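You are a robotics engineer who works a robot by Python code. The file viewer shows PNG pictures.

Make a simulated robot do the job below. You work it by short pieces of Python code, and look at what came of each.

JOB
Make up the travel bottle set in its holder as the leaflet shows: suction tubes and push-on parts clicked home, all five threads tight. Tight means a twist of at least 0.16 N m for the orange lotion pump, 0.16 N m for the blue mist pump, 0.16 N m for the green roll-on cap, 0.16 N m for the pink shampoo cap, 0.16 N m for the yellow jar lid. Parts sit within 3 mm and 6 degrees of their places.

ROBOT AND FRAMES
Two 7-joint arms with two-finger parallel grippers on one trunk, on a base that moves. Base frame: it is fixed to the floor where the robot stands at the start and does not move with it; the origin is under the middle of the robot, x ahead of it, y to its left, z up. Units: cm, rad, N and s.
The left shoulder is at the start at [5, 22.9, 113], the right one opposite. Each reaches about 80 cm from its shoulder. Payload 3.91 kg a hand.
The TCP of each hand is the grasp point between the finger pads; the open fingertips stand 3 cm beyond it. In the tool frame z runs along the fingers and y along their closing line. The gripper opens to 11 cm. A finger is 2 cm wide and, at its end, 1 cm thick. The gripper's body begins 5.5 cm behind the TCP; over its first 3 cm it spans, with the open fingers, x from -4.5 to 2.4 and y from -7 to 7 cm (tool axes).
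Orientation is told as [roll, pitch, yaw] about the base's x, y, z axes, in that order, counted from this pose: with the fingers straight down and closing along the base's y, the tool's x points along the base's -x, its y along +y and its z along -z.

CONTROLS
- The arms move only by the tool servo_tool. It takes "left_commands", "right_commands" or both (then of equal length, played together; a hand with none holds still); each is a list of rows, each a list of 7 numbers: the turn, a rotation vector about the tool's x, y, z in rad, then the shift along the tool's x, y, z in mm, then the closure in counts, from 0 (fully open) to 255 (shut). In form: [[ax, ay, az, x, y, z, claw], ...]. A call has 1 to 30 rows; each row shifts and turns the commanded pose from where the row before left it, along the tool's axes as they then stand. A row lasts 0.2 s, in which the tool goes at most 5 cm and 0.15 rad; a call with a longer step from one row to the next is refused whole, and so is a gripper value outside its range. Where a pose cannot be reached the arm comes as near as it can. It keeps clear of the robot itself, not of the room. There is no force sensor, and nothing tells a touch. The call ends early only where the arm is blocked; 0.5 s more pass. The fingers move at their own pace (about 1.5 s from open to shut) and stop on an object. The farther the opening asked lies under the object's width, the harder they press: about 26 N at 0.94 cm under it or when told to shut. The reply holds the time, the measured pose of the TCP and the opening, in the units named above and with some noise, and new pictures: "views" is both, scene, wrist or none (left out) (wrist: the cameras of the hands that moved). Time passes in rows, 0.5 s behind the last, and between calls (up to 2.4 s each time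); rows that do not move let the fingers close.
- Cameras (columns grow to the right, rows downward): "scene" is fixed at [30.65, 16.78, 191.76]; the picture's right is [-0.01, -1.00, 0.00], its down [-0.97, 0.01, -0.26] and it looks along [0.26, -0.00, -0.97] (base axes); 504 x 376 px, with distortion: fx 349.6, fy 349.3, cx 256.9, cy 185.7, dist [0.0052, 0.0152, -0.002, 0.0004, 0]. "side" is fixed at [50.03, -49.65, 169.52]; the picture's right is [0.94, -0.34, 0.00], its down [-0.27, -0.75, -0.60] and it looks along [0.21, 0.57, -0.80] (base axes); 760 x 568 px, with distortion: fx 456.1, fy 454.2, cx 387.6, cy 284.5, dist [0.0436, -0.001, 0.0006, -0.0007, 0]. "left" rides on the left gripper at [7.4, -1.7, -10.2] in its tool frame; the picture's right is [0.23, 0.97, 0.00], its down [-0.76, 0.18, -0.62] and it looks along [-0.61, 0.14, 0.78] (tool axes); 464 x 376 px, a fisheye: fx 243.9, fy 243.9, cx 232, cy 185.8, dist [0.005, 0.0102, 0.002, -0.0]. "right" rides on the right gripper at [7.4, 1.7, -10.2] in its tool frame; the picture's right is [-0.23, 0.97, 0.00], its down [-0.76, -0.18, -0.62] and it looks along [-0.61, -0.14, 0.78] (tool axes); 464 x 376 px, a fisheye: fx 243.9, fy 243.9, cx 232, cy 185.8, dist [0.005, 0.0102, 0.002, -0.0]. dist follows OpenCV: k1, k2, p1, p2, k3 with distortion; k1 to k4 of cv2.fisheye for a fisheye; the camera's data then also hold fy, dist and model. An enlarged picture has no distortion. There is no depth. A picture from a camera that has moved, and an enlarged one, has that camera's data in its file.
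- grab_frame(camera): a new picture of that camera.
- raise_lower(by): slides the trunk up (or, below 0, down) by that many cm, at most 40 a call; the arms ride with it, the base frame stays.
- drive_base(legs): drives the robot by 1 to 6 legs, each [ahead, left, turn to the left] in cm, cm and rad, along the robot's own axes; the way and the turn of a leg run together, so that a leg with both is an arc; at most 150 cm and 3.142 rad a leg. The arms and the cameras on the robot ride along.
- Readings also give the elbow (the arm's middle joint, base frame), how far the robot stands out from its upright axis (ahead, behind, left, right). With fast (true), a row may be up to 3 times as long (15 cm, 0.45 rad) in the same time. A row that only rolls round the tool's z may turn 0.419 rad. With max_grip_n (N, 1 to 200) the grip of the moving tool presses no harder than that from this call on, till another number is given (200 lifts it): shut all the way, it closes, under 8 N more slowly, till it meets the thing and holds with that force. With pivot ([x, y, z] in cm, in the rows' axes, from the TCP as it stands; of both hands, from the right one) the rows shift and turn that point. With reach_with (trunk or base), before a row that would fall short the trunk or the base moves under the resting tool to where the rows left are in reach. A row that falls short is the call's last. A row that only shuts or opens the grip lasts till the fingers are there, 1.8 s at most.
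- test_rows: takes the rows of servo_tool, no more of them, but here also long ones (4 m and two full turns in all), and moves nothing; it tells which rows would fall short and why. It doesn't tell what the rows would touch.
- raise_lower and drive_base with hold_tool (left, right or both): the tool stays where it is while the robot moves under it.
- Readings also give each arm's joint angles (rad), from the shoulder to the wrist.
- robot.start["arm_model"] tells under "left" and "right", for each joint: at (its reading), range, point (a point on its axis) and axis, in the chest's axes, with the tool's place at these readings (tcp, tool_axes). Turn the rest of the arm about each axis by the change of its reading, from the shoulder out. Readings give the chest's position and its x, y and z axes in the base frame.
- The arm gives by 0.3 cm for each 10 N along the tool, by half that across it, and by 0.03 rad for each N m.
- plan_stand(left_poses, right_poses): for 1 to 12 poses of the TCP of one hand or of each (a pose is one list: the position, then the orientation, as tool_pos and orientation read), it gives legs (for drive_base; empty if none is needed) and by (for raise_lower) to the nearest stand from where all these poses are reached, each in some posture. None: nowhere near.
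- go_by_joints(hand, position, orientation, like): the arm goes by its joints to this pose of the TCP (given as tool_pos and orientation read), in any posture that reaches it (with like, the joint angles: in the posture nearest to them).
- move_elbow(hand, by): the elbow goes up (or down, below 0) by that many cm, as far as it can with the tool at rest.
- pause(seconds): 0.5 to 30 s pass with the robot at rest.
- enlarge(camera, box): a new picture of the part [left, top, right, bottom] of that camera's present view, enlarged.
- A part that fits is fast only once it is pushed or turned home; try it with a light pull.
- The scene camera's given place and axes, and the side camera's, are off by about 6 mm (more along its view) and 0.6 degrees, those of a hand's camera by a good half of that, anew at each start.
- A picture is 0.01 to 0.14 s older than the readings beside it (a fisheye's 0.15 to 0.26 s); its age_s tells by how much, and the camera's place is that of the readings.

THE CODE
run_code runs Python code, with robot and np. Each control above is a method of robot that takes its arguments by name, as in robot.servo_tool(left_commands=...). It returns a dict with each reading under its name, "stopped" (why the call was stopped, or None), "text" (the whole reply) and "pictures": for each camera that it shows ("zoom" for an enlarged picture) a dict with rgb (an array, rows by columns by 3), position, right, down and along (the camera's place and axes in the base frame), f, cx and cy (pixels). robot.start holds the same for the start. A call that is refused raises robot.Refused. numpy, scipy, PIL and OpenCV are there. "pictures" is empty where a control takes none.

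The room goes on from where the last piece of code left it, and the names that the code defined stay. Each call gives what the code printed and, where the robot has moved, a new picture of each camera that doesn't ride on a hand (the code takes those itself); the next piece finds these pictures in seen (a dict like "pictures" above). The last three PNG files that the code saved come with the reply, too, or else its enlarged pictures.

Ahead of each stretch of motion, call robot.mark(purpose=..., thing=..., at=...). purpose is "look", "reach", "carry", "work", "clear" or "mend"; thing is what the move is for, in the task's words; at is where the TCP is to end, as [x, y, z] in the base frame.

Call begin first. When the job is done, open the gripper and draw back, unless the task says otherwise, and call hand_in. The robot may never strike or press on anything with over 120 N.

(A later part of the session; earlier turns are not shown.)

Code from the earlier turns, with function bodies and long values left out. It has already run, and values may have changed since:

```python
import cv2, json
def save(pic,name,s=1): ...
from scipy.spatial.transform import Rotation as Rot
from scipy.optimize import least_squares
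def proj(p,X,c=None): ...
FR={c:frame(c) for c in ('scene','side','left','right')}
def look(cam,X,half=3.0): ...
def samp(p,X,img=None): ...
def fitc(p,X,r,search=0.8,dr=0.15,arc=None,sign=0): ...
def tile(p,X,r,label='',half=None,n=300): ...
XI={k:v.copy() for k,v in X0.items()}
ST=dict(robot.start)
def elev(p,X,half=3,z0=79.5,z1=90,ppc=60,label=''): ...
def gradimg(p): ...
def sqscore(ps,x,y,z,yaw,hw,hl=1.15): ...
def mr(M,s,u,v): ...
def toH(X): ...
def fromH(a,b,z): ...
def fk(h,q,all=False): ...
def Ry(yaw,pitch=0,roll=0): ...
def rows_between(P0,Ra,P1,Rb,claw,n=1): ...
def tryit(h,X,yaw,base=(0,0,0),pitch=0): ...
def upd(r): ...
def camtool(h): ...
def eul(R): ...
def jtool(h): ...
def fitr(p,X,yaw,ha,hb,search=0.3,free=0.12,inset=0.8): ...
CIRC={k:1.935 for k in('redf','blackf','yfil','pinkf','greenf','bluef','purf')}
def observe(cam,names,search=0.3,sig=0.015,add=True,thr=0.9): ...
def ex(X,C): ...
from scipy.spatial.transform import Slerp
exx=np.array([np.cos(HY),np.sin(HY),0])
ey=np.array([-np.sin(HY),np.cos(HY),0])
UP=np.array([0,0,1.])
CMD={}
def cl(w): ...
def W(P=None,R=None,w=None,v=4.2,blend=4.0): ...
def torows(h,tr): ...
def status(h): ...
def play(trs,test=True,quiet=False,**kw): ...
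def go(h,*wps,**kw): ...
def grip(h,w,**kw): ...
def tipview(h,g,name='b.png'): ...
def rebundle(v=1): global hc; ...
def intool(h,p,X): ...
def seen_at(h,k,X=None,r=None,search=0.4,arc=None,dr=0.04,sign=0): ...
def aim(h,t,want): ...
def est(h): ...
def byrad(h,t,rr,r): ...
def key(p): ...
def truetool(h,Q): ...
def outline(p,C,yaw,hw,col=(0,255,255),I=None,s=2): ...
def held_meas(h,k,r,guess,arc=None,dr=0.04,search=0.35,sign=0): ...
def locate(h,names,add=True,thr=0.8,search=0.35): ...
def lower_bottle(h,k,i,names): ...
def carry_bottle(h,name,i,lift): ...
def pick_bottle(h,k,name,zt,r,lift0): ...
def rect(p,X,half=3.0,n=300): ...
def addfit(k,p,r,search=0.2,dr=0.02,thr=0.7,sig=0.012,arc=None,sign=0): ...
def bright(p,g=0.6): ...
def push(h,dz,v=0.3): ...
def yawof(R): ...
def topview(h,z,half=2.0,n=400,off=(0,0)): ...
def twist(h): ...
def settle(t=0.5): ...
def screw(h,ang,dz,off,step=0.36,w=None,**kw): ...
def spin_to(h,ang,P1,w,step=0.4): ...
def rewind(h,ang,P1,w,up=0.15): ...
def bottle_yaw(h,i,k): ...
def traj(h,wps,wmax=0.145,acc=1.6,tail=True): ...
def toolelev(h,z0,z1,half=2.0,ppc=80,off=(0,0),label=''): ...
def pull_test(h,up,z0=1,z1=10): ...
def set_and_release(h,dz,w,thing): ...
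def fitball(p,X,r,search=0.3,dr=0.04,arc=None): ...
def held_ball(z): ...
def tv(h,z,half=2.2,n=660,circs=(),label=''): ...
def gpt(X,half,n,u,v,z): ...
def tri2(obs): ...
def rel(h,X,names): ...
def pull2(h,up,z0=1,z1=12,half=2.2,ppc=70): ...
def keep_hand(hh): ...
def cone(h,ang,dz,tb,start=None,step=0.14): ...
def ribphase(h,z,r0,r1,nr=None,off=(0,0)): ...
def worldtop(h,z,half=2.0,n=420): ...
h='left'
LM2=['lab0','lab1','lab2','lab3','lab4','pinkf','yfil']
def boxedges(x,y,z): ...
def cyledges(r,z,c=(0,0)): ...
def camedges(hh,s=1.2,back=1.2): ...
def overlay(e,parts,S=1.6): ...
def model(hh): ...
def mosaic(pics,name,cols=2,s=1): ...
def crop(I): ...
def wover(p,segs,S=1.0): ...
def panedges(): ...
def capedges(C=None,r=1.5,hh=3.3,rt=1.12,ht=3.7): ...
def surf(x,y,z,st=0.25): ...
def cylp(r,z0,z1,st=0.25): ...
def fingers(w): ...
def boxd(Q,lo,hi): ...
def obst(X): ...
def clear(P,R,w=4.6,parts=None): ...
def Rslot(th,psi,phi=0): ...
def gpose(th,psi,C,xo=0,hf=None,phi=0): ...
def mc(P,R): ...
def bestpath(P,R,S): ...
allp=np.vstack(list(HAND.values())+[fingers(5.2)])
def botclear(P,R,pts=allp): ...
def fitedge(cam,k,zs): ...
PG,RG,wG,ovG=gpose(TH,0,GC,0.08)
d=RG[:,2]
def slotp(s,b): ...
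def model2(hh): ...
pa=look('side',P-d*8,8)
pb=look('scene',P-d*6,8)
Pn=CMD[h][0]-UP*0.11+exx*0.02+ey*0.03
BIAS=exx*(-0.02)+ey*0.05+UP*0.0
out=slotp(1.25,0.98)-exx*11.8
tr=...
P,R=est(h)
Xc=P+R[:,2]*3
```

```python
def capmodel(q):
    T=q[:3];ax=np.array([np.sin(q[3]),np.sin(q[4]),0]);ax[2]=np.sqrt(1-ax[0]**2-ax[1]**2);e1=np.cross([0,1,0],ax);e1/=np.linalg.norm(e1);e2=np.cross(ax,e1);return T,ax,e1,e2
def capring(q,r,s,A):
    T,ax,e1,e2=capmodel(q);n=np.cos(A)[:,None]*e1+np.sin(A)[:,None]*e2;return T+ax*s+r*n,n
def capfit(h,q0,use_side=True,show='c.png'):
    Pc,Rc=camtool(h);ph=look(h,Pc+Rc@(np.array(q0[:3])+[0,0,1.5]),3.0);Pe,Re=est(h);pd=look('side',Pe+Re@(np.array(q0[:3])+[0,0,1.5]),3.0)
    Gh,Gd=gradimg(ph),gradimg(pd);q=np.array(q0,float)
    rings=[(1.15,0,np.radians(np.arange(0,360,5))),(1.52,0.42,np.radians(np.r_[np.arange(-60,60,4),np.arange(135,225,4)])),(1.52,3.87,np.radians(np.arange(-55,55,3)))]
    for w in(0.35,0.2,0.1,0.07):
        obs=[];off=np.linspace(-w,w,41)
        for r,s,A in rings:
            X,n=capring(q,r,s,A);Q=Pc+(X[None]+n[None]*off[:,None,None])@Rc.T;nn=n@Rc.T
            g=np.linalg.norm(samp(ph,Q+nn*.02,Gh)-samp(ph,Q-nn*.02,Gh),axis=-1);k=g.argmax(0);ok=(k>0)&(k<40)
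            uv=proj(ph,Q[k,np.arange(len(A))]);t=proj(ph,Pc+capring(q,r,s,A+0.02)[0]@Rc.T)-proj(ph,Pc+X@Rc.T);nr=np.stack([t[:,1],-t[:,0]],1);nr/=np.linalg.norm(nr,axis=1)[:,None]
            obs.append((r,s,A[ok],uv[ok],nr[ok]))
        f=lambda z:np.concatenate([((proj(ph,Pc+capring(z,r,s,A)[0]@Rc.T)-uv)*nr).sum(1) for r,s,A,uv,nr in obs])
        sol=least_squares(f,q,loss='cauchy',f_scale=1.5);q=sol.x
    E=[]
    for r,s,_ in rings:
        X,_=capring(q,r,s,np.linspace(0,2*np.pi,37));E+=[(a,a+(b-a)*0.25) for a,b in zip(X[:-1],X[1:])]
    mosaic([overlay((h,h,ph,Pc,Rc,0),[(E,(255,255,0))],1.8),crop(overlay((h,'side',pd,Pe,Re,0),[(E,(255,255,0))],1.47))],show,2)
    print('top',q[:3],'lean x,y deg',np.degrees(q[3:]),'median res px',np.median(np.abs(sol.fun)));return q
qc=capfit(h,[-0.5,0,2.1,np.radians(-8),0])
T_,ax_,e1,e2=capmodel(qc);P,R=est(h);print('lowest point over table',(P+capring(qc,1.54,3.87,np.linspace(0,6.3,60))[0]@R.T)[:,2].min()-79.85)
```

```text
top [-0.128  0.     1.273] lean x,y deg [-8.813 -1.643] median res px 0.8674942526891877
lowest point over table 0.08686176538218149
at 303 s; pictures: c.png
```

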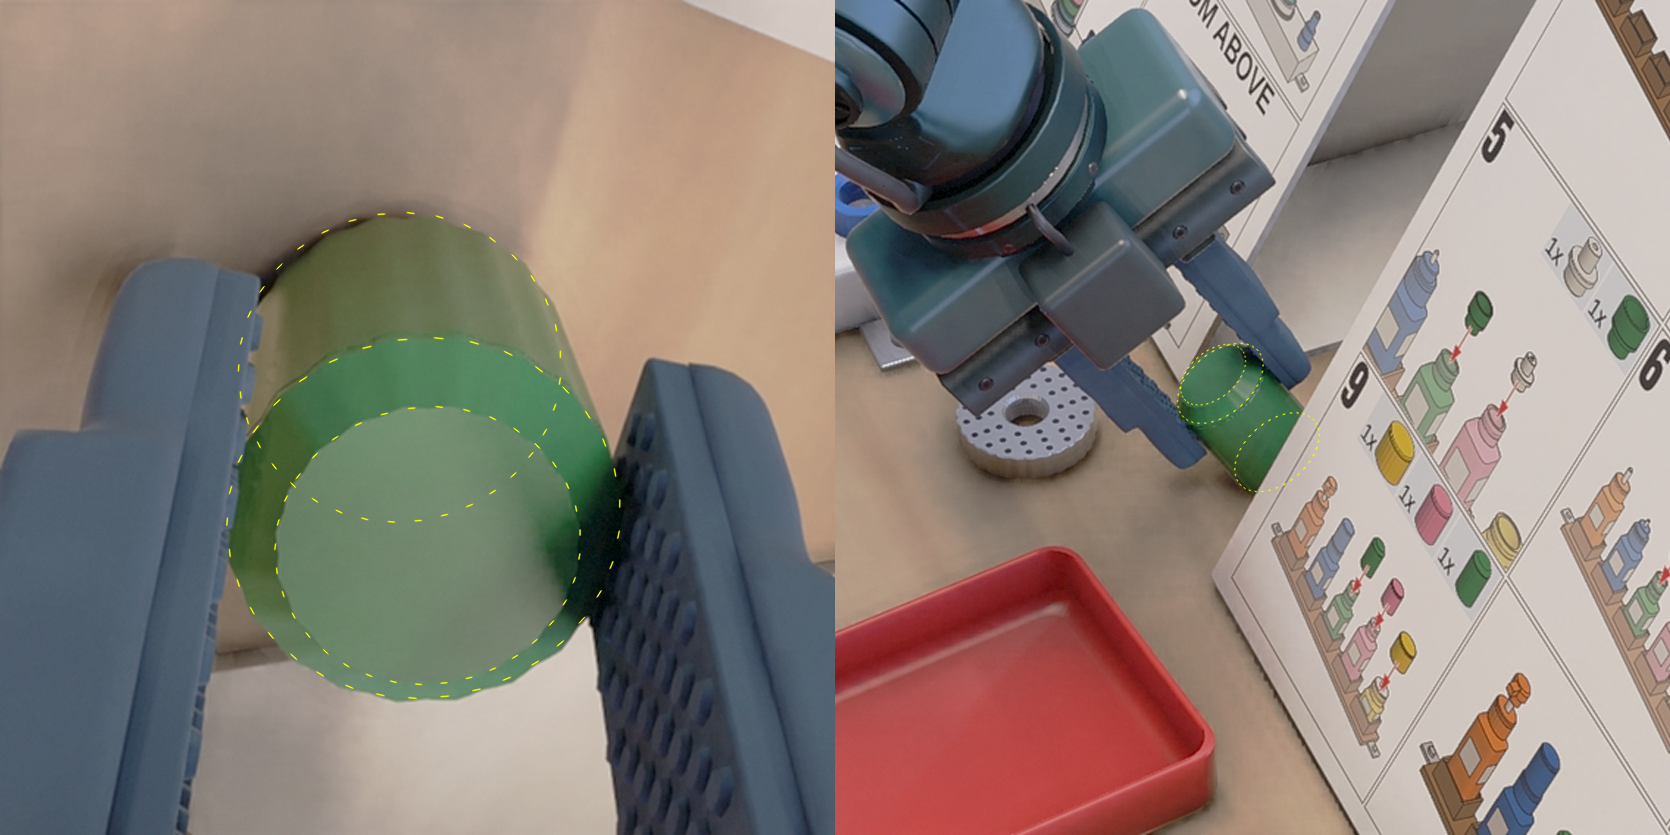

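```python
def upright(q,yaw):
    T,ax,_,_=capmodel(q);v=np.cross(ax,[0,0,1.]);A=Rot.from_rotvec(v/np.linalg.norm(v)*np.arccos(ax[2])).as_matrix();return Ry(yaw)@A,T+ax*3.87
Rg,CB=upright(qc,4.6);print(Rg@capmodel(qc)[1],CB)
T=[];ob=[]
Xg=XI['gbot_in']
for c in('scene','side'):
    p=look(c,Xg+[0,0,1.2],2.5);Y,rr,inl,_=fitc(p,np.array([Xg[0],Xg[1],88.7]),1.1,0.3,0.12);print(c,Y,rr,inl);ob.append((p,Y));T.append(tile(p,Y,rr,c,None,300))
print(tri2(ob),XI['ghous_in'],CIRC['ghous_in'])
hov=np.array([Xg[0],Xg[1],90.1])-Rg@CB-[0.08,0.12,-0.05]
P0_=CMD[h][0];Rmid=Slerp([0,1],Rot.from_matrix([RG,Rg]))
tr=traj(h,[W(P0_-d*6.5,RG,v=2.5,blend=3),W(fromH(0,36,99.5),Rmid(0.4).as_matrix(),blend=6),W(fromH(-2,8,100.5),Rmid(0.95).as_matrix(),blend=5),W(hov+UP*4.5,Rg,blend=2,v=3),W(hov,Rg,v=1.6)])
capp=np.vstack([capring(qc,1.54,s,np.linspace(0,6.3,40))[0] for s in(0.4,2,3.87)])
print(len(tr),[round(float(min(mc(P,R),min(obst(P+capp@R.T).values()))),1) for P,R,w in tr])
print([round(float(botclear(P,R,np.vstack([allp,capp]))),1) for P,R,w in tr])
robot.mark(purpose='carry',thing='green roll-on cap',at=list(hov-UP*3.4))
play({h:[tuple(CMD[h])]+tr+[tr[-1]]},max_grip_n=200)
qc2=capfit(h,qc,show='a.png');mosaic(T,'b.png',2)
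```

```text
[-0. -0. -1.] [-0.721 -0.111  5.095]
scene [71.138 -4.104 88.7  ] 0.9608867163592186 0.75
side [71.197 -4.176 88.7  ] 1.003368850274801 0.8958333333333334
(array([71.204, -4.123, 88.592]), [0.021, 0.021]) [71.263 -4.15  88.506] 0.935
20 [2.6, 2.3, 2.3, 2.9, 5.6, 8.3, 9.8, 10.4, 10.8, 11.2, 11.5, 11.9, 11.8, 11.4, 10.8, 10.0, 9.2, 8.4, 8.1, 8.0]
[22.5, 22.6, 22.6, 21.6, 19.2, 16.4, 12.6, 11.5, 7.4, 3.3, 2.4, 2.5, 2.6, 3.0, 2.7, 3.3, 3.0, 1.4, 0.7, 0.6]
left cmd [71.14 -4.33 95.3 ] [ 0.029  0.154 -1.681] read-cmd [-0.01  0.12 -0.06] cam-cmd [-0.08  0.11 -0.14] fk-cmd [-0.01  0.24 -0.04] rot mrad [-2. -6.  6.] open 2.96 q [1.616, 0.03, -1.597, 1.386, -1.602, 1.688, 2.813] chest [25.79, 0.02, 113.06]
top [-0.078 -0.01   1.184] lean x,y deg [-6.107 -3.945] median res px 1.1080090385109256
at 308 s; pictures: scene, side, a.png, b.png
```

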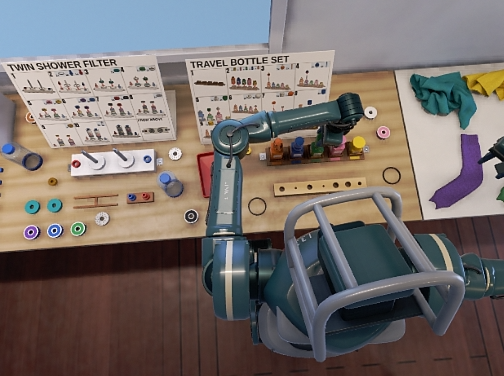

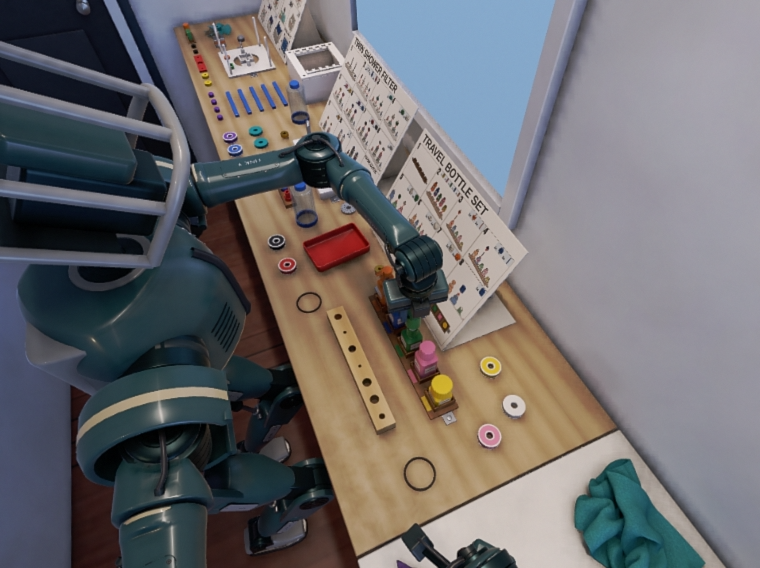

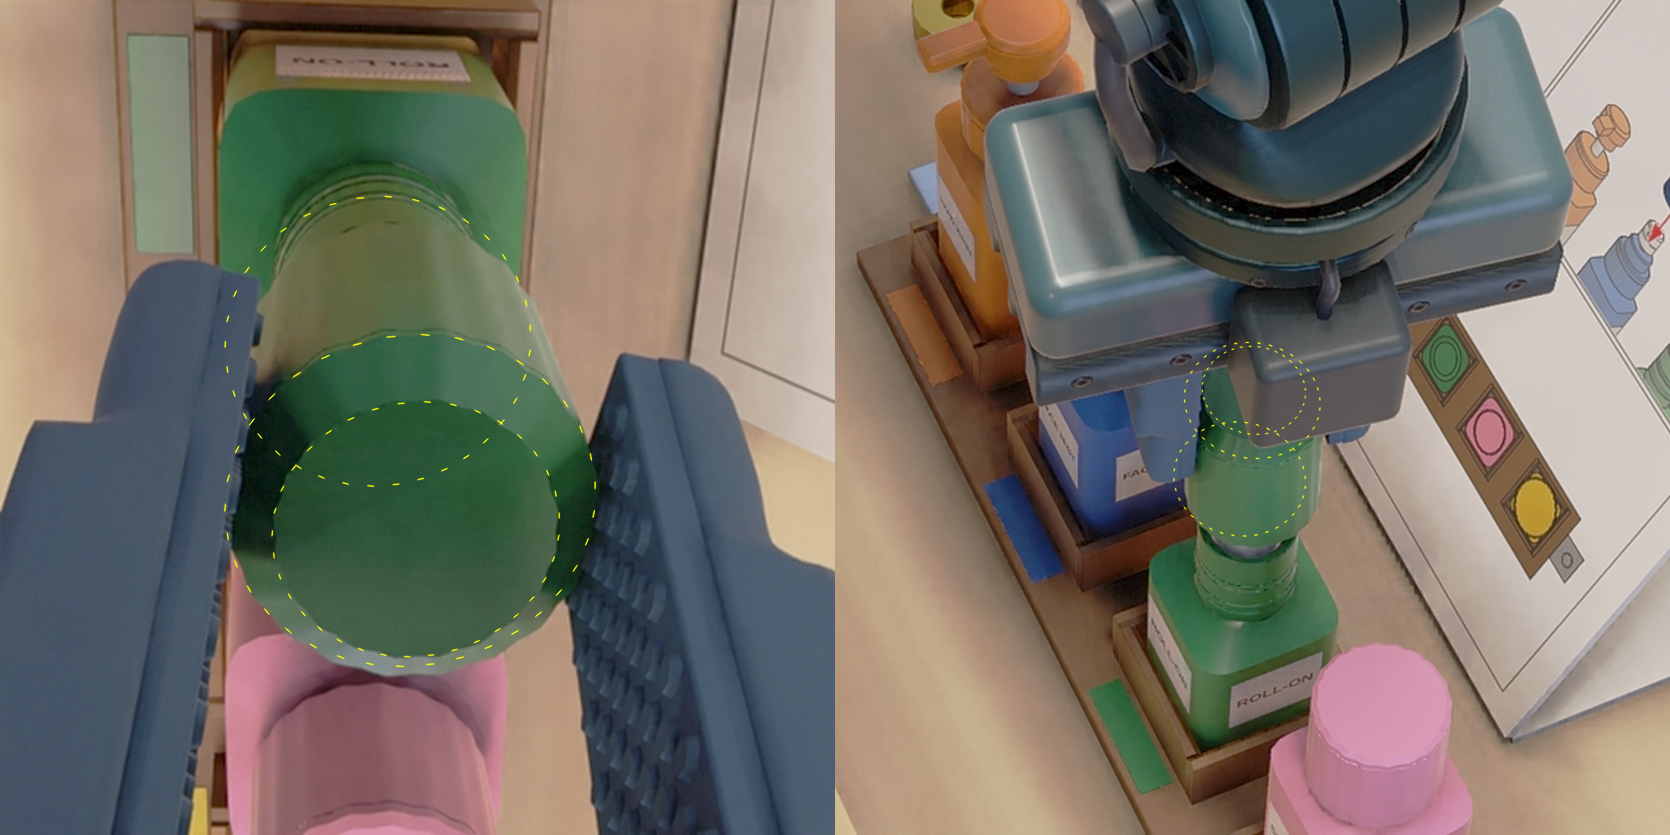

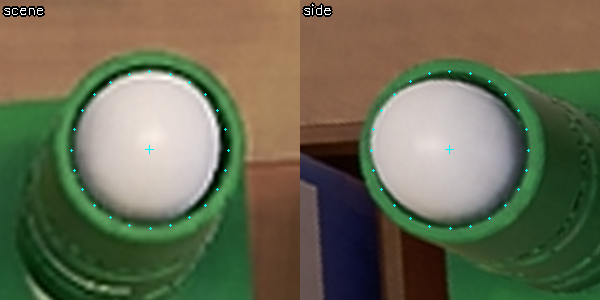

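```python
Pl_,Rl_,T=locate(h,LM2,add=False)
Pc,Rc=camtool(h);ph=look(h,Pc+Rc@np.array([-0.4,0,3.5]),2.4);pd=look('side',Pl_+Rl_@np.array([-0.5,0,4.5]),2.5)
def enh(I):
    lab=cv2.cvtColor(I,cv2.COLOR_RGB2LAB);lab[...,0]=cv2.createCLAHE(3.0,(4,4)).apply(lab[...,0]);return cv2.cvtColor(lab,cv2.COLOR_LAB2RGB)
def showcap(q,name):
    E=[]
    for r,s in((1.15,0),(1.52,0.42),(1.52,3.87)):
        X,_=capring(q,r,s,np.linspace(0,2*np.pi,37));E+=[(a,a+(b-a)*0.12) for a,b in zip(X[:-1],X[1:])]
    a=dict(ph);a['rgb']=enh(ph['rgb']);b=dict(pd);b['rgb']=enh(pd['rgb'])
    mosaic([overlay((h,h,a,Pc,Rc,0),[(E,(255,255,0))],2.1),crop(overlay((h,'side',b,Pl_,Rl_,0),[(E,(255,255,0))],1.72))],name,2)
qq=np.array([-0.1,0,1.23,np.radians(-8.8),0]);showcap(qq,'c.png')
```

```text
located by ['lab2', 'yfil'] res [1.2 0.9] true-cmd [-0.045  0.227 -0.073] est-cmd [-0.025  0.179 -0.069] rot [-0.6 -5.8  6. ]
at 308 s; pictures: c.png
```

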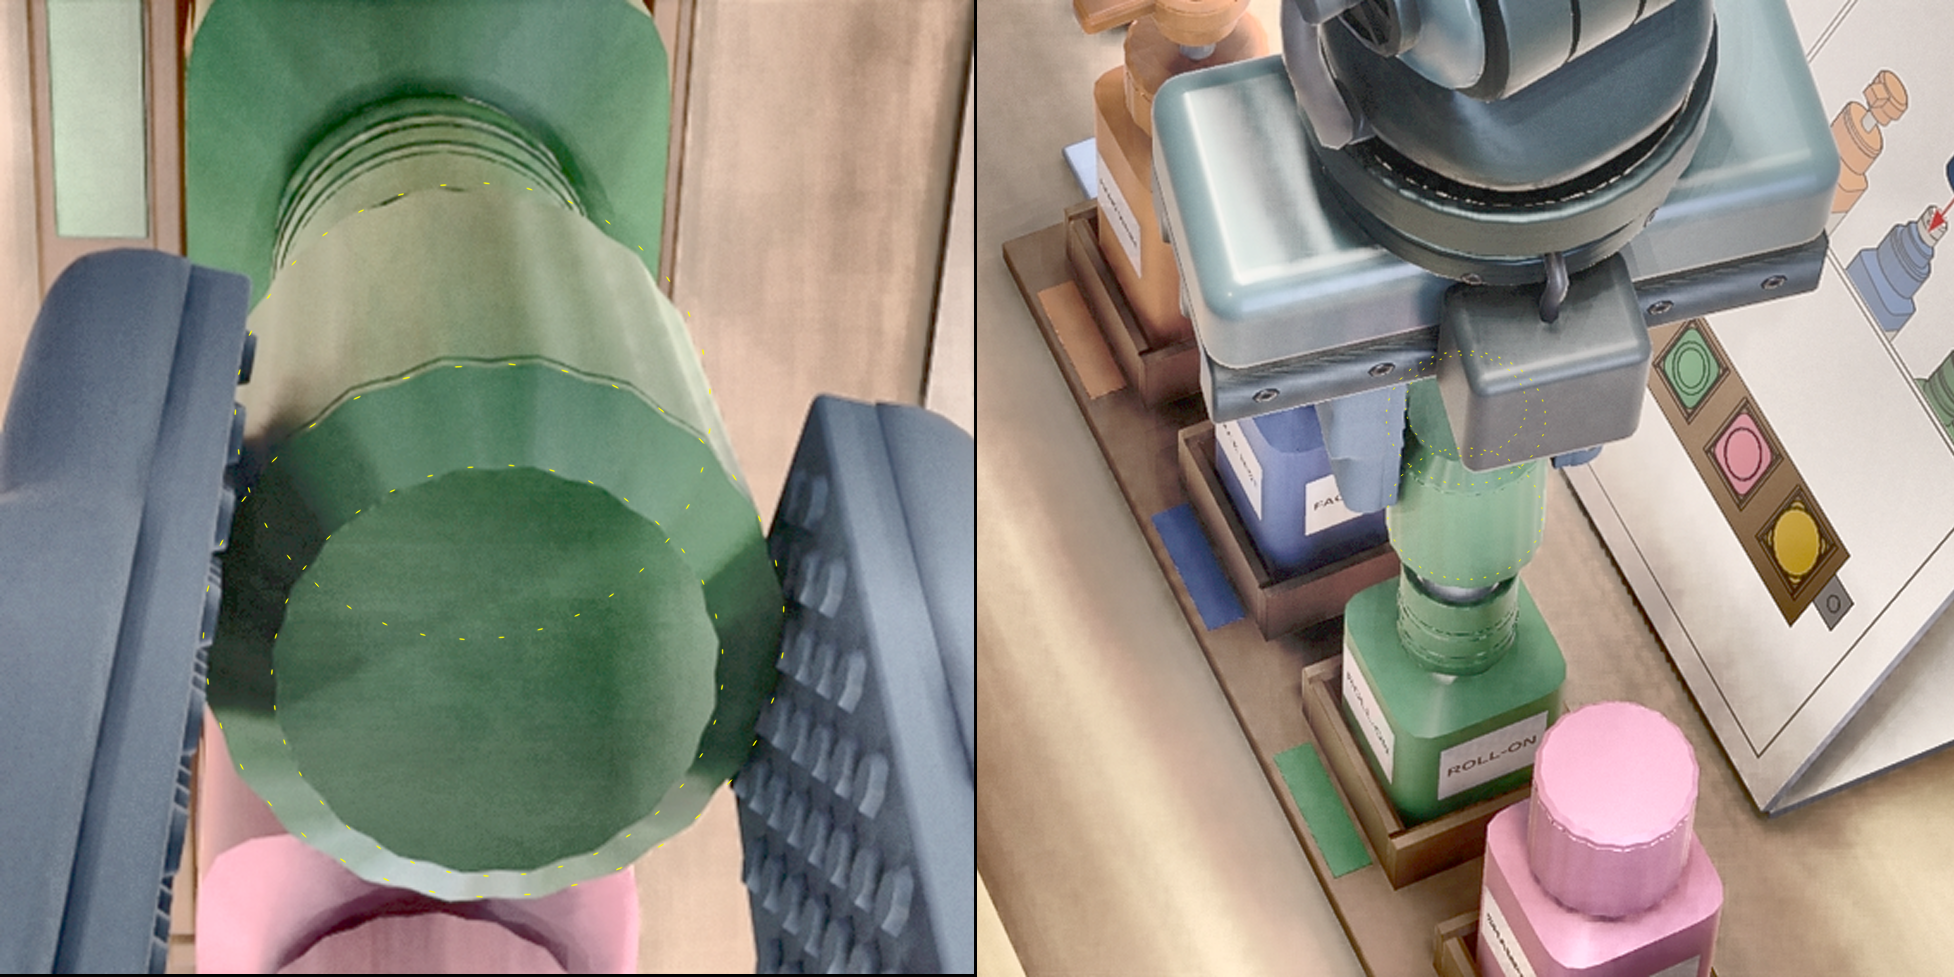

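```python
qq=np.array([-0.11,-0.01,1.27,np.radians(-9.2),np.radians(-0.3)])
Rg,CB=upright(qq,4.6)
Xn=np.array([71.21,-4.12,87.4])
Yn,tn,T1=seen_at(h,'neck base',Xn-[0,0,1.4],1.18,search=0.35,dr=0.03,arc=(35,140))
Pc,Rc=camtool(h);print('neck base by locate',Pl_+Rl_@tn)
bias=Pl_-CMD[h][0];rb=Rl_@CMD[h][1].T
Pn=np.array([Xn[0],Xn[1],88.95])-Rg@CB-bias*[1,0.85,1]-Rot.from_matrix(rb).as_rotvec()@np.array([[0,5.1,0],[-5.1,0,0],[0,0,0]])*0
print(Pn-CMD[h][0])
go(h,W(Pn,Rg,v=0.45))
Pl_,Rl_,T=locate(h,LM2,add=False);print('cap bottom',Pl_+Rl_@CB,'axis',Rl_@capmodel(qq)[1])
Yn,tn,T2=seen_at(h,'neck base',Xn-[0,0,1.4],1.18,search=0.35,dr=0.03,arc=(35,140));print('neck base by locate',Pl_+Rl_@tn)
Pc,Rc=camtool(h);ph=look(h,Pc+Rc@np.array([-0.4,0,3.5]),2.4);pd=look('side',Pl_+Rl_@np.array([-0.5,0,4.5]),2.5)
showcap(qq,'a.png');mosaic([T1,T2,enh(elev(pd,Xn,2.5,84,92,70))],'b.png',3)
```

```text
neck base world [71.243 -4.484 86.   ] tool [-1.641 -0.097  9.018] r 1.284 inl 0.89
neck base by locate [71.285 -4.367 86.063]
[ 0.109 -0.073 -1.133]
left cmd [71.25 -4.41 94.16] [ 0.005  0.161 -1.683] read-cmd [0.03 0.1  0.02] cam-cmd [-0.01  0.04 -0.09] fk-cmd [ 0.03  0.14 -0.07] rot mrad [-3. -0.  4.] open 2.96 q [1.595, 0.012, -1.609, 1.346, -1.599, 1.686, 2.791] chest [25.79, 0.02, 113.06]
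located by ['yfil'] res [0.2] true-cmd [ 0.028  0.139 -0.135] est-cmd [ 0.02   0.101 -0.055] rot [-0.2 -1.3  4.5]
cap bottom [71.289 -4.174 88.888] axis [ 0.001 -0.    -1.   ]
neck base world [71.236 -4.527 86.   ] tool [-1.44  -0.037  7.945] r 1.294 inl 0.93
neck base by locate [71.275 -4.42  85.956]
at 309 s; pictures: scene, side, a.png, b.png
```

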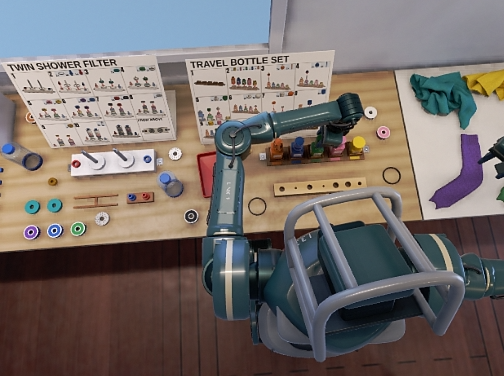

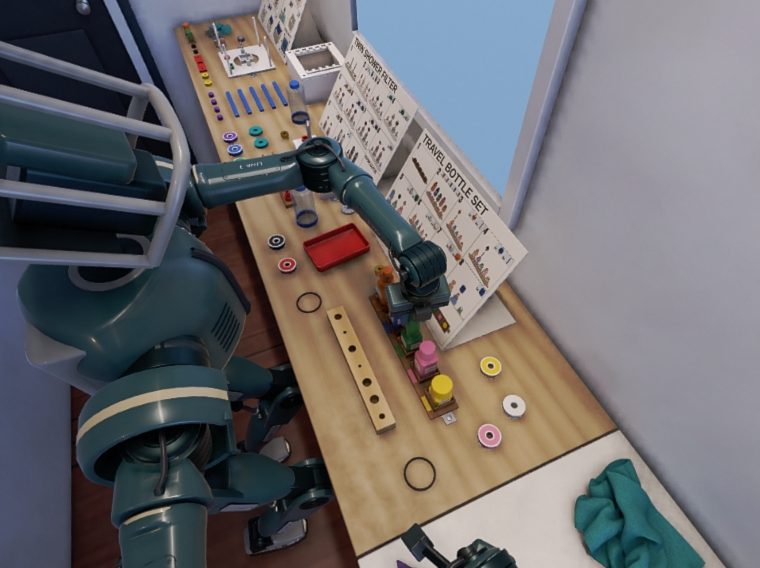

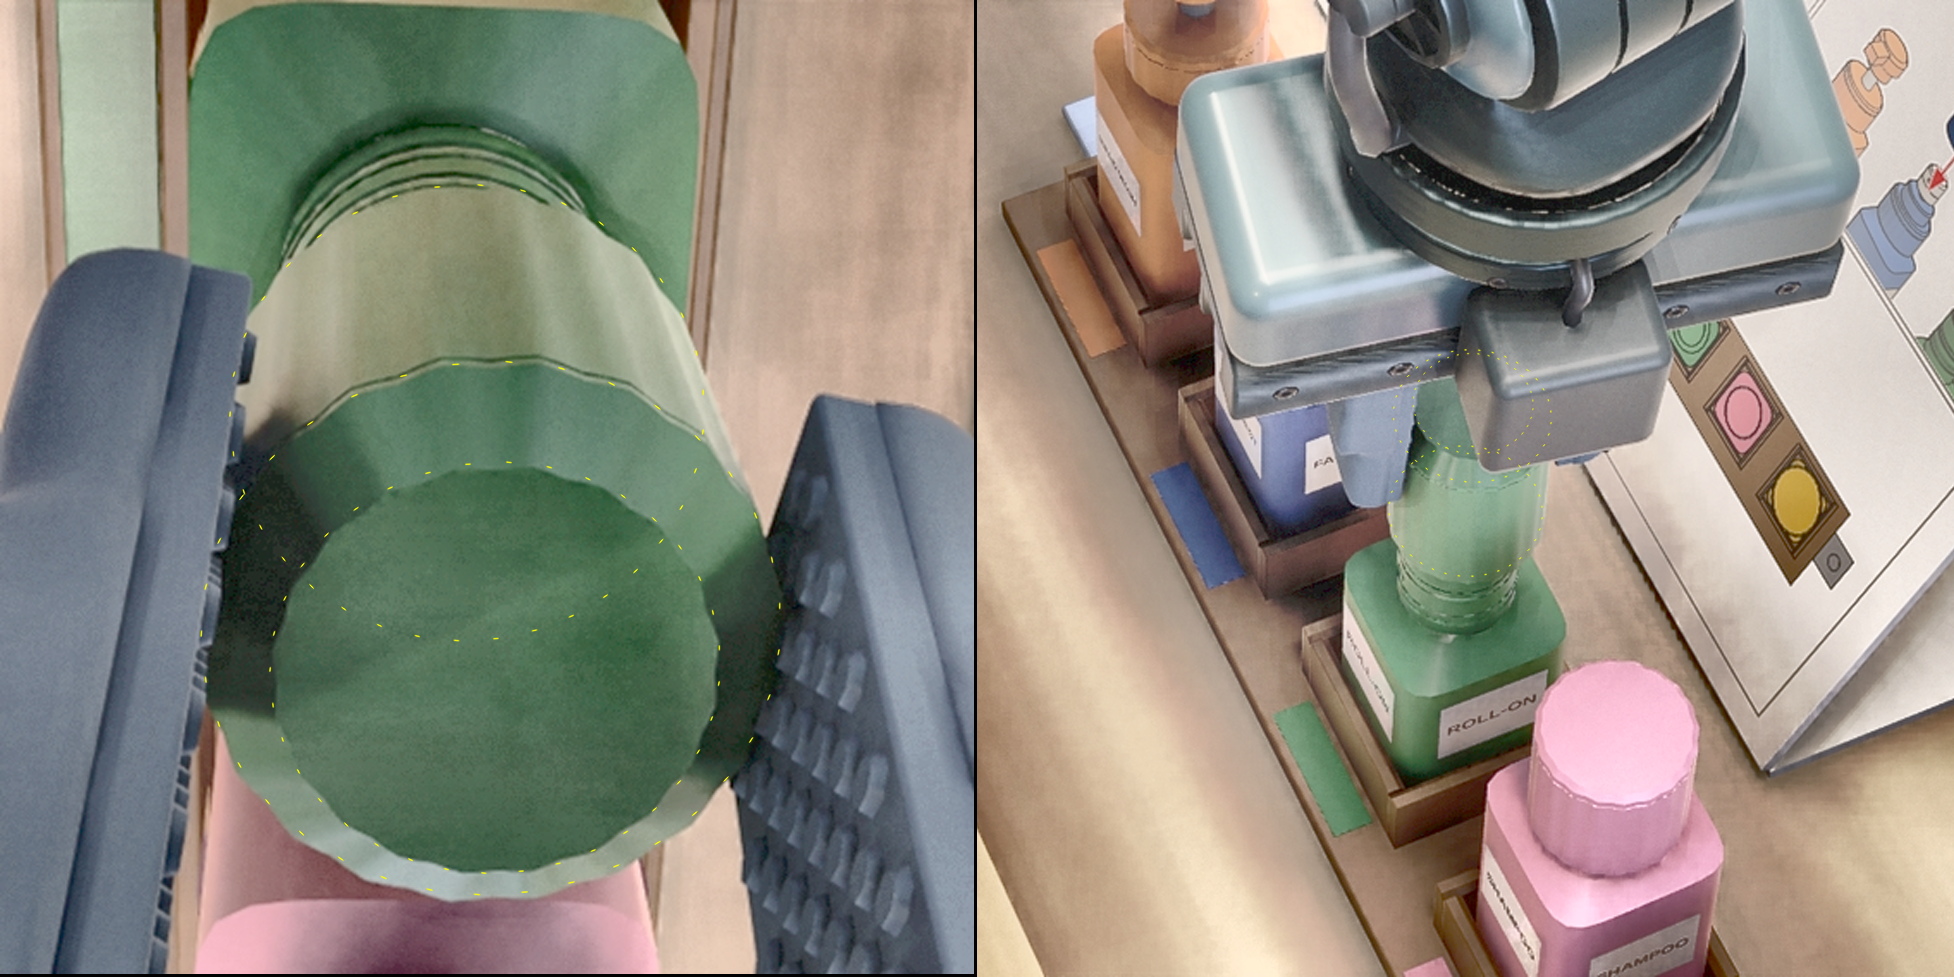

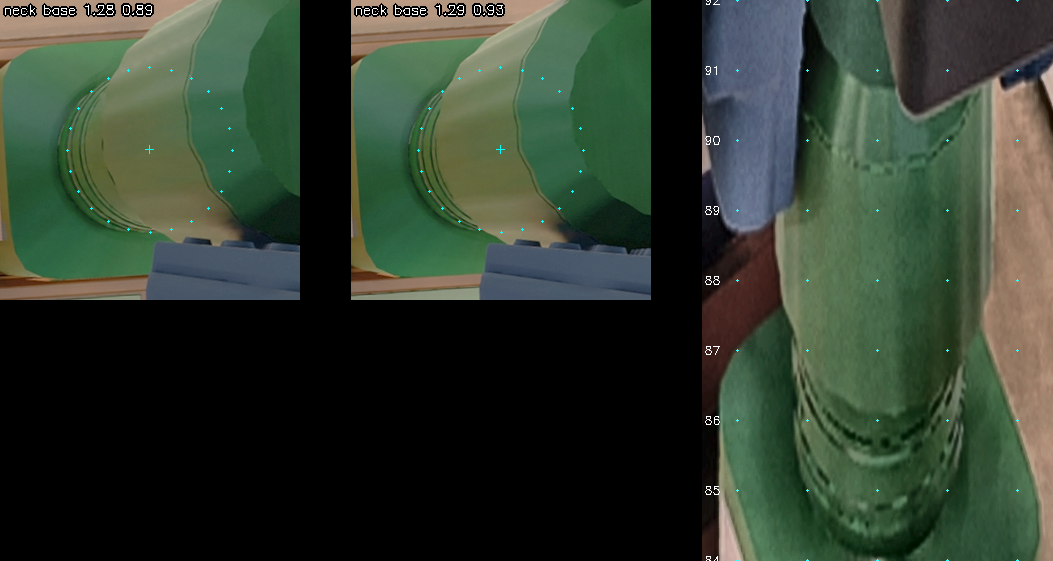

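```python
P0=CMD[h][0]+np.array([-0.06,0.09,0])
go(h,W(P0-UP*0.08,v=0.15,blend=0.03),W(P0-UP*0.75,v=0.35))
Pl_,Rl_=est(h);print('cap bottom',Pl_+Rl_@CB)
Pc,Rc=camtool(h);ph=look(h,Pc+Rc@np.array([-0.4,0,3.5]),2.4);pd=look('side',Pl_+Rl_@np.array([-0.5,0,4.5]),2.5)
showcap(qq,'c.png');mosaic([enh(elev(pd,Xn,2.5,84,92,70)),enh(elev(ph,Xn,2.5,81,92,50))],'b.png',2)
```

```text
left cmd [71.19 -4.32 93.41] [ 0.005  0.161 -1.683] read-cmd [ 0.07  0.2  -0.07] cam-cmd [-0.02  0.27 -0.19] fk-cmd [-0.01  0.17 -0.  ] rot mrad [-3. -1.  2.] open 2.96 q [1.585, 0.016, -1.618, 1.354, -1.607, 1.676, 2.794] chest [25.79, 0.02, 113.06]
cap bottom [71.208 -4.033 88.206]
at 310 s; pictures: scene, side, c.png, b.png
```

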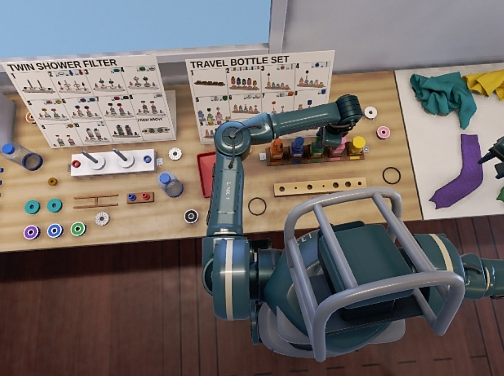

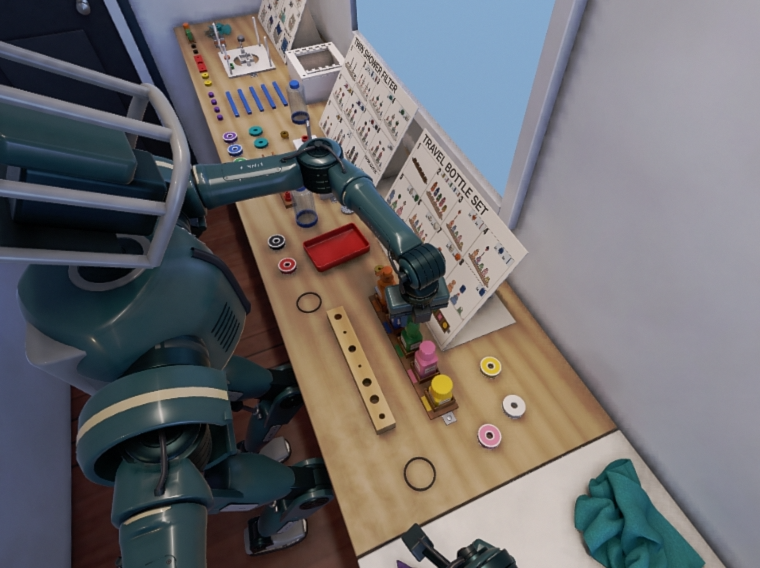

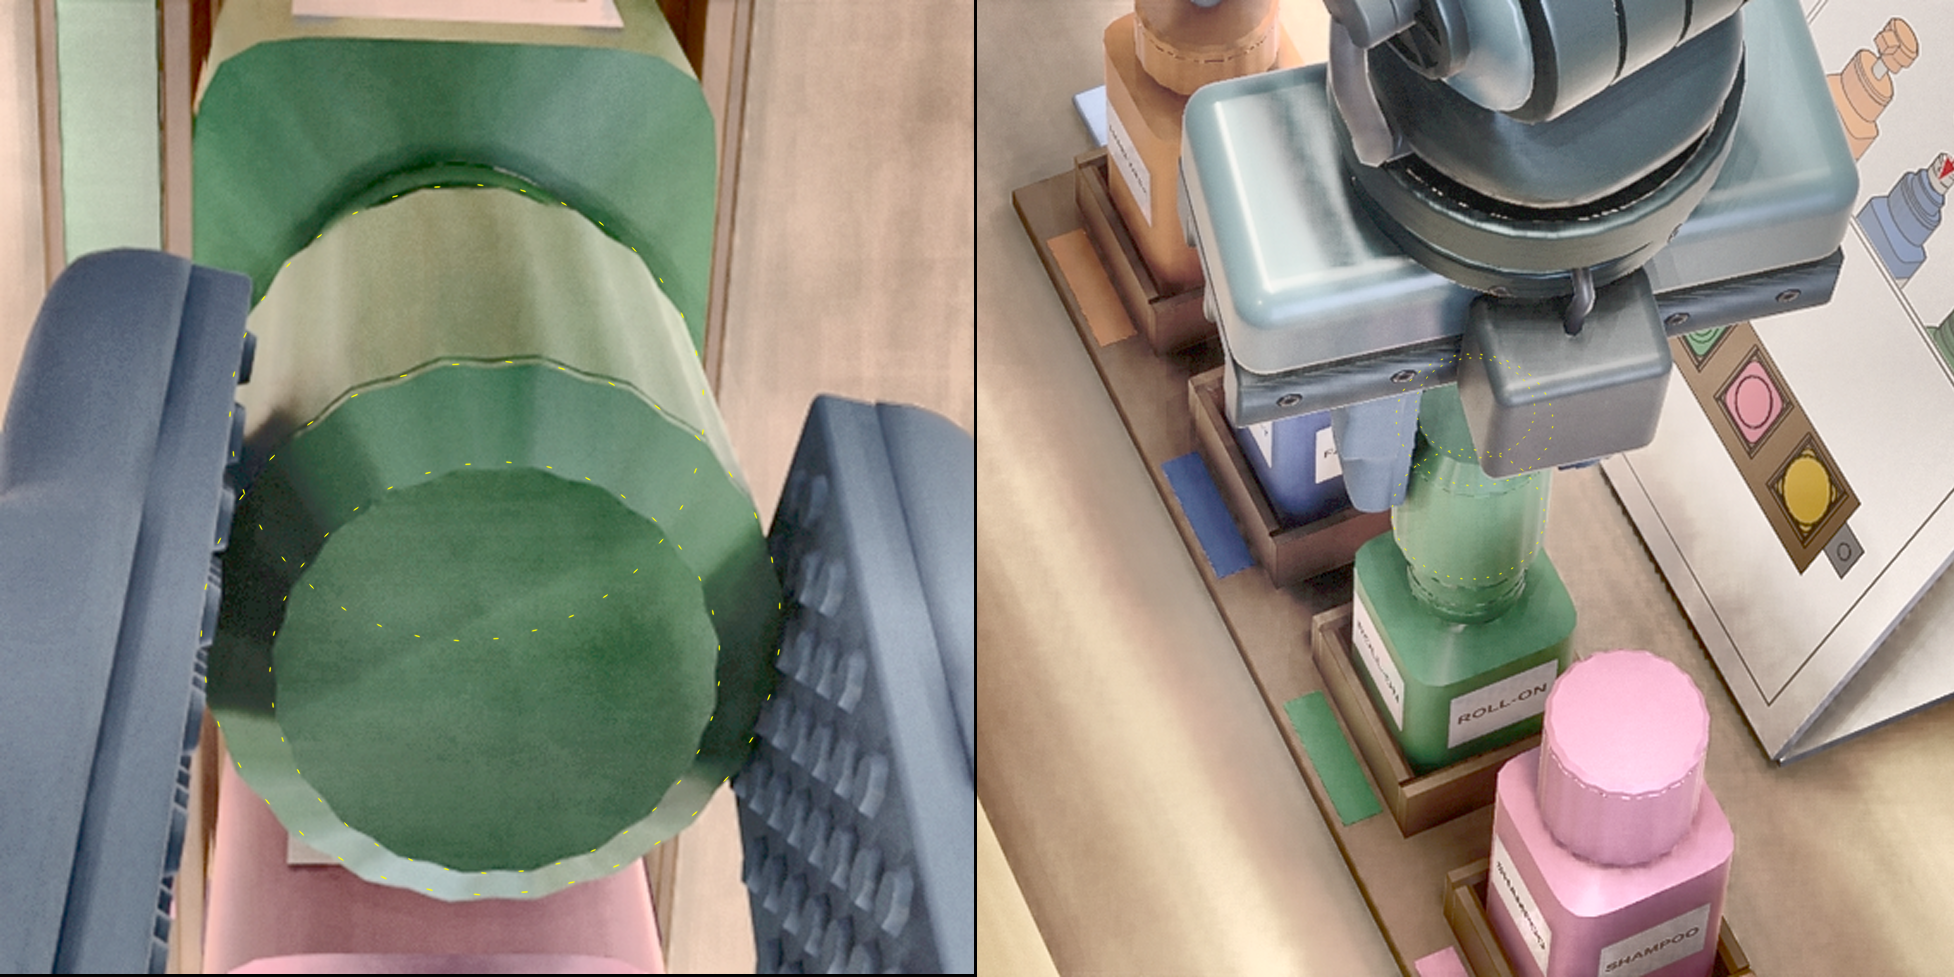

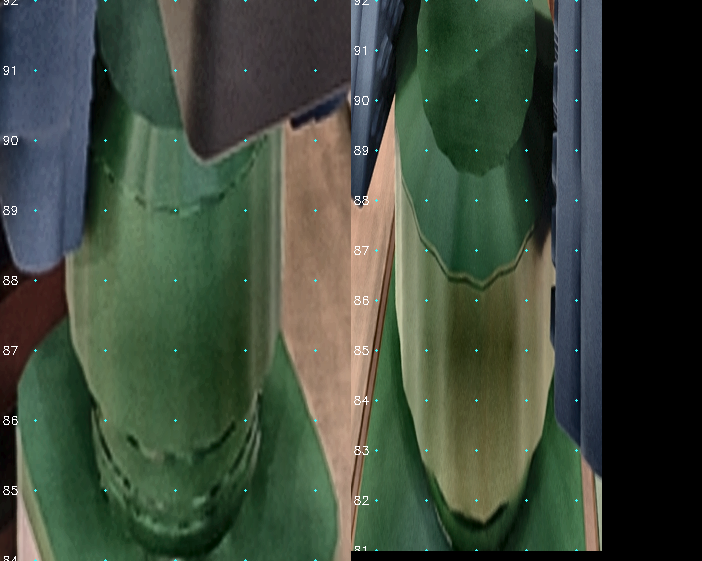

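```python
robot.mark(purpose='work',thing='green roll-on cap',at=list(CMD[h][0]-UP*1.45))
tr=traj(h,[W(CMD[h][0]-UP*1.42+[0,-0.02,0],v=0.35)]);tr+=cone(h,-0.5,0.03,CB,tr[-1])
play({h:tr+[tr[-1]]})
Pl_,Rl_=est(h);print('cap bottom',Pl_+Rl_@CB)
Pc,Rc=camtool(h);ph=look(h,Pc+Rc@np.array([-0.4,0,3.5]),2.4);pd=look('side',Pl_+Rl_@np.array([-0.5,0,4.5]),2.5)
showcap(qq,'a.png');mosaic([enh(elev(pd,Xn,2.5,83,91,70))],'b.png',1)
```

```text
left cmd [71.14 -4.32 91.96] [ 0.005  0.161 -2.183] read-cmd [0.02 0.13 0.03] cam-cmd [ 0.14  0.13 -0.04] fk-cmd [0.13 0.17 0.09] rot mrad [ 2. -6.  6.] open 2.96 q [1.58, 0.042, -1.655, 1.429, -1.676, 1.6, 2.353] chest [25.76, 0.03, 113.06]
cap bottom [71.335 -4.074 86.867]
at 313 s; pictures: scene, side, a.png, b.png
```

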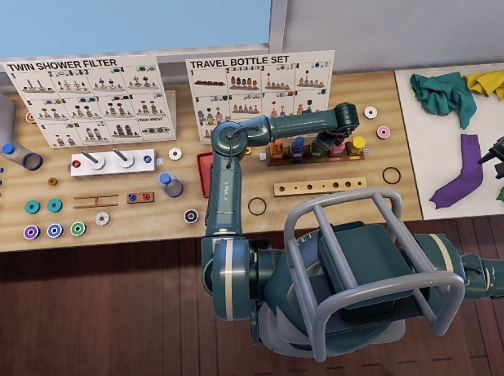

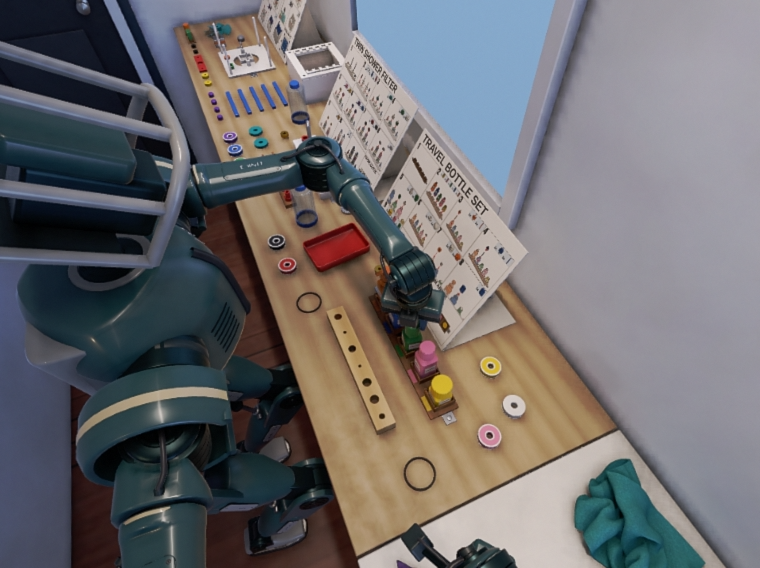

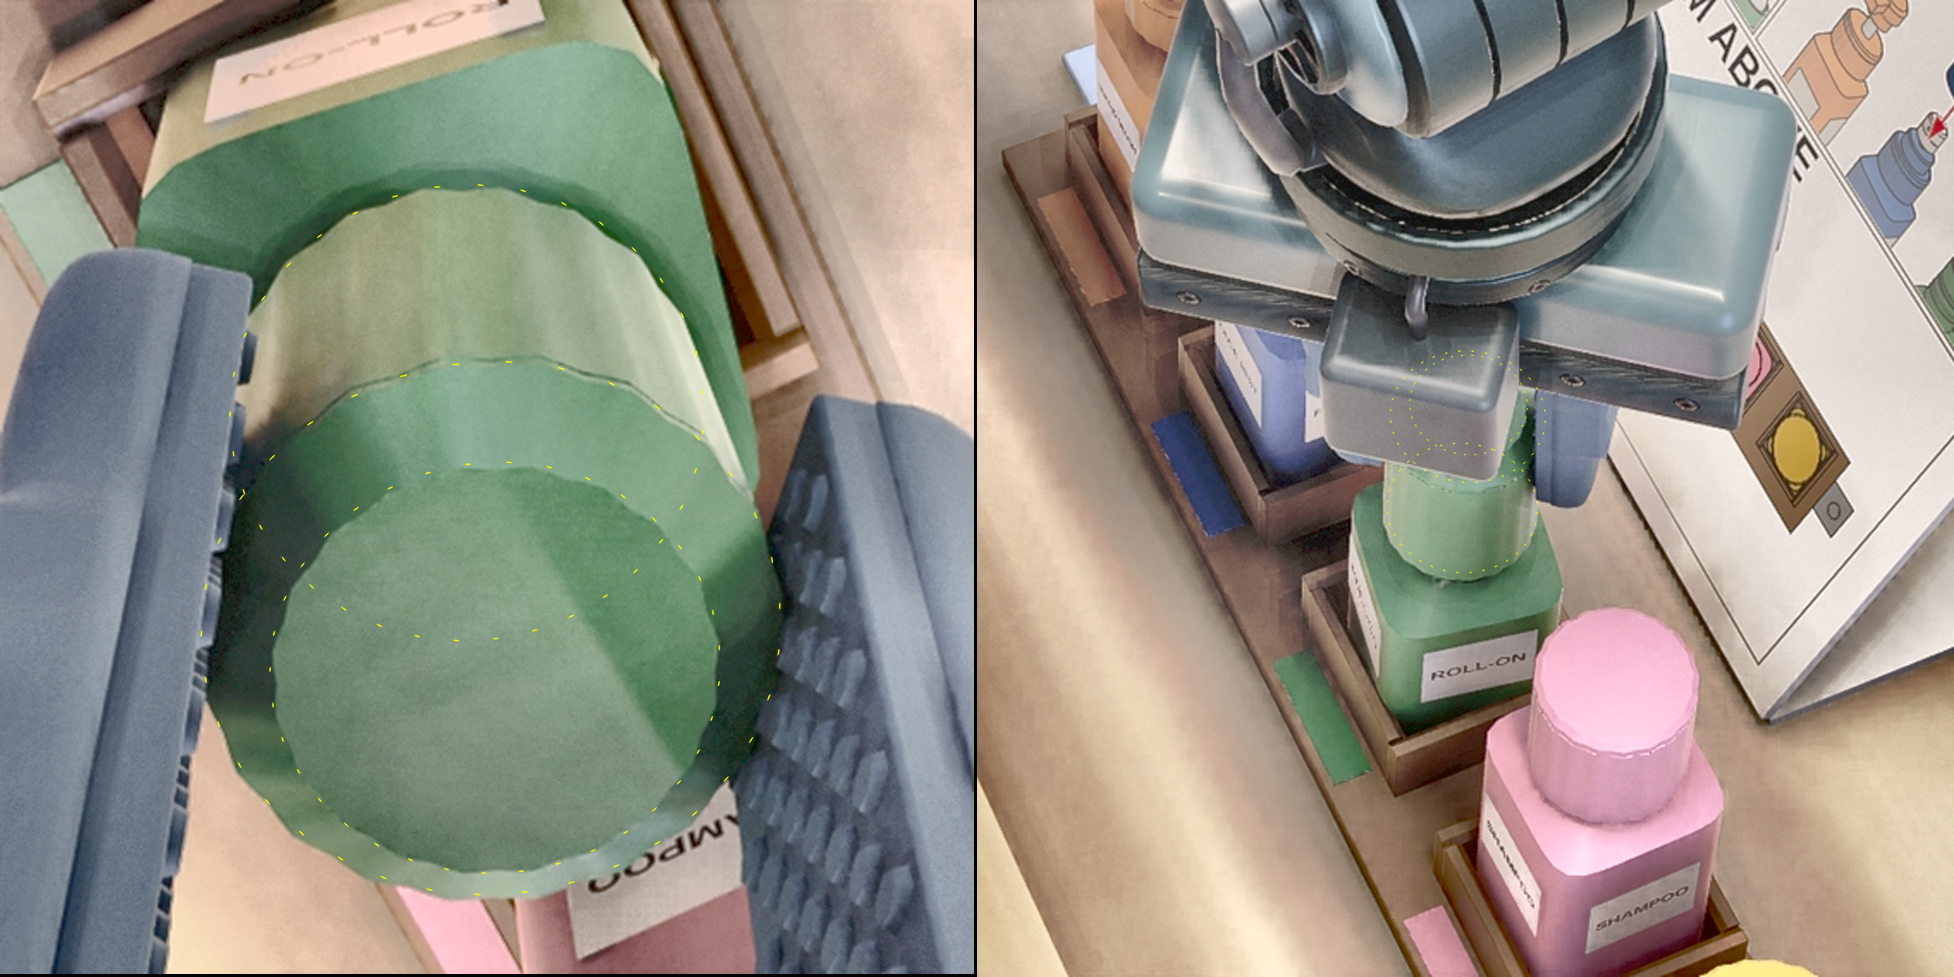

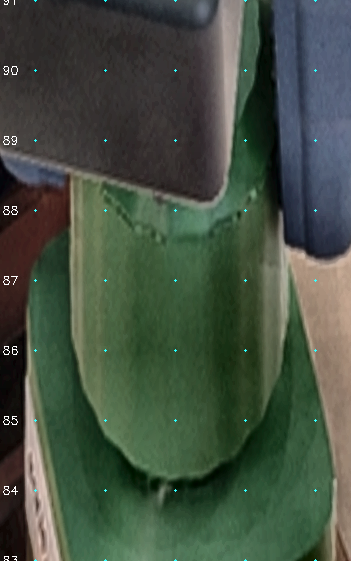

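```python
P,R,_=CMD[h];pre=[(P,R,4.3)]*4;C0=list(CMD[h]);CMD[h]=[P,R,4.3]
tr=pre+traj(h,[W([71.24,-4.24,91.3],Ry(4.72),4.3)]);tr+=[tr[-1]];CMD[h]=C0
play({h:tr})
t1,tb1,T1=held_meas(h,'cap top',1.14,[0,0,0.65],search=0.35,dr=0.05)
t2,tb2,T2=held_meas(h,'cap bottom',1.54,[0,0,4.55],search=0.35,dr=0.02,arc=(35,145))
mosaic([T1,T2,toolelev(h,0,10,2.5,50),tv(h,0.65,2.4,500,[(0,0,1.14)])],'c.png',4)
```

```text
left cmd [71.24 -4.24 91.3 ] [ 0.     0.    -1.563] read-cmd [-0.13  0.11 -0.1 ] cam-cmd [-0.07  0.08 -0.31] fk-cmd [-0.11  0.14 -0.14] rot mrad [-3. -3.  4.] open 4.26 q [1.51, 0.11, -1.585, 1.431, -1.63, 1.541, 2.902] chest [25.79, 0.02, 113.06]
cap top in hand [-0.104  0.153  0.65 ] by radius [-0.008  0.128  0.51 ] r 1.156 inl 0.89
cap bottom in hand [-0.104  0.138  4.55 ] by radius [-0.014  0.115  4.369] r 1.560 inl 1.00
at 316 s; pictures: scene, side, c.png
```

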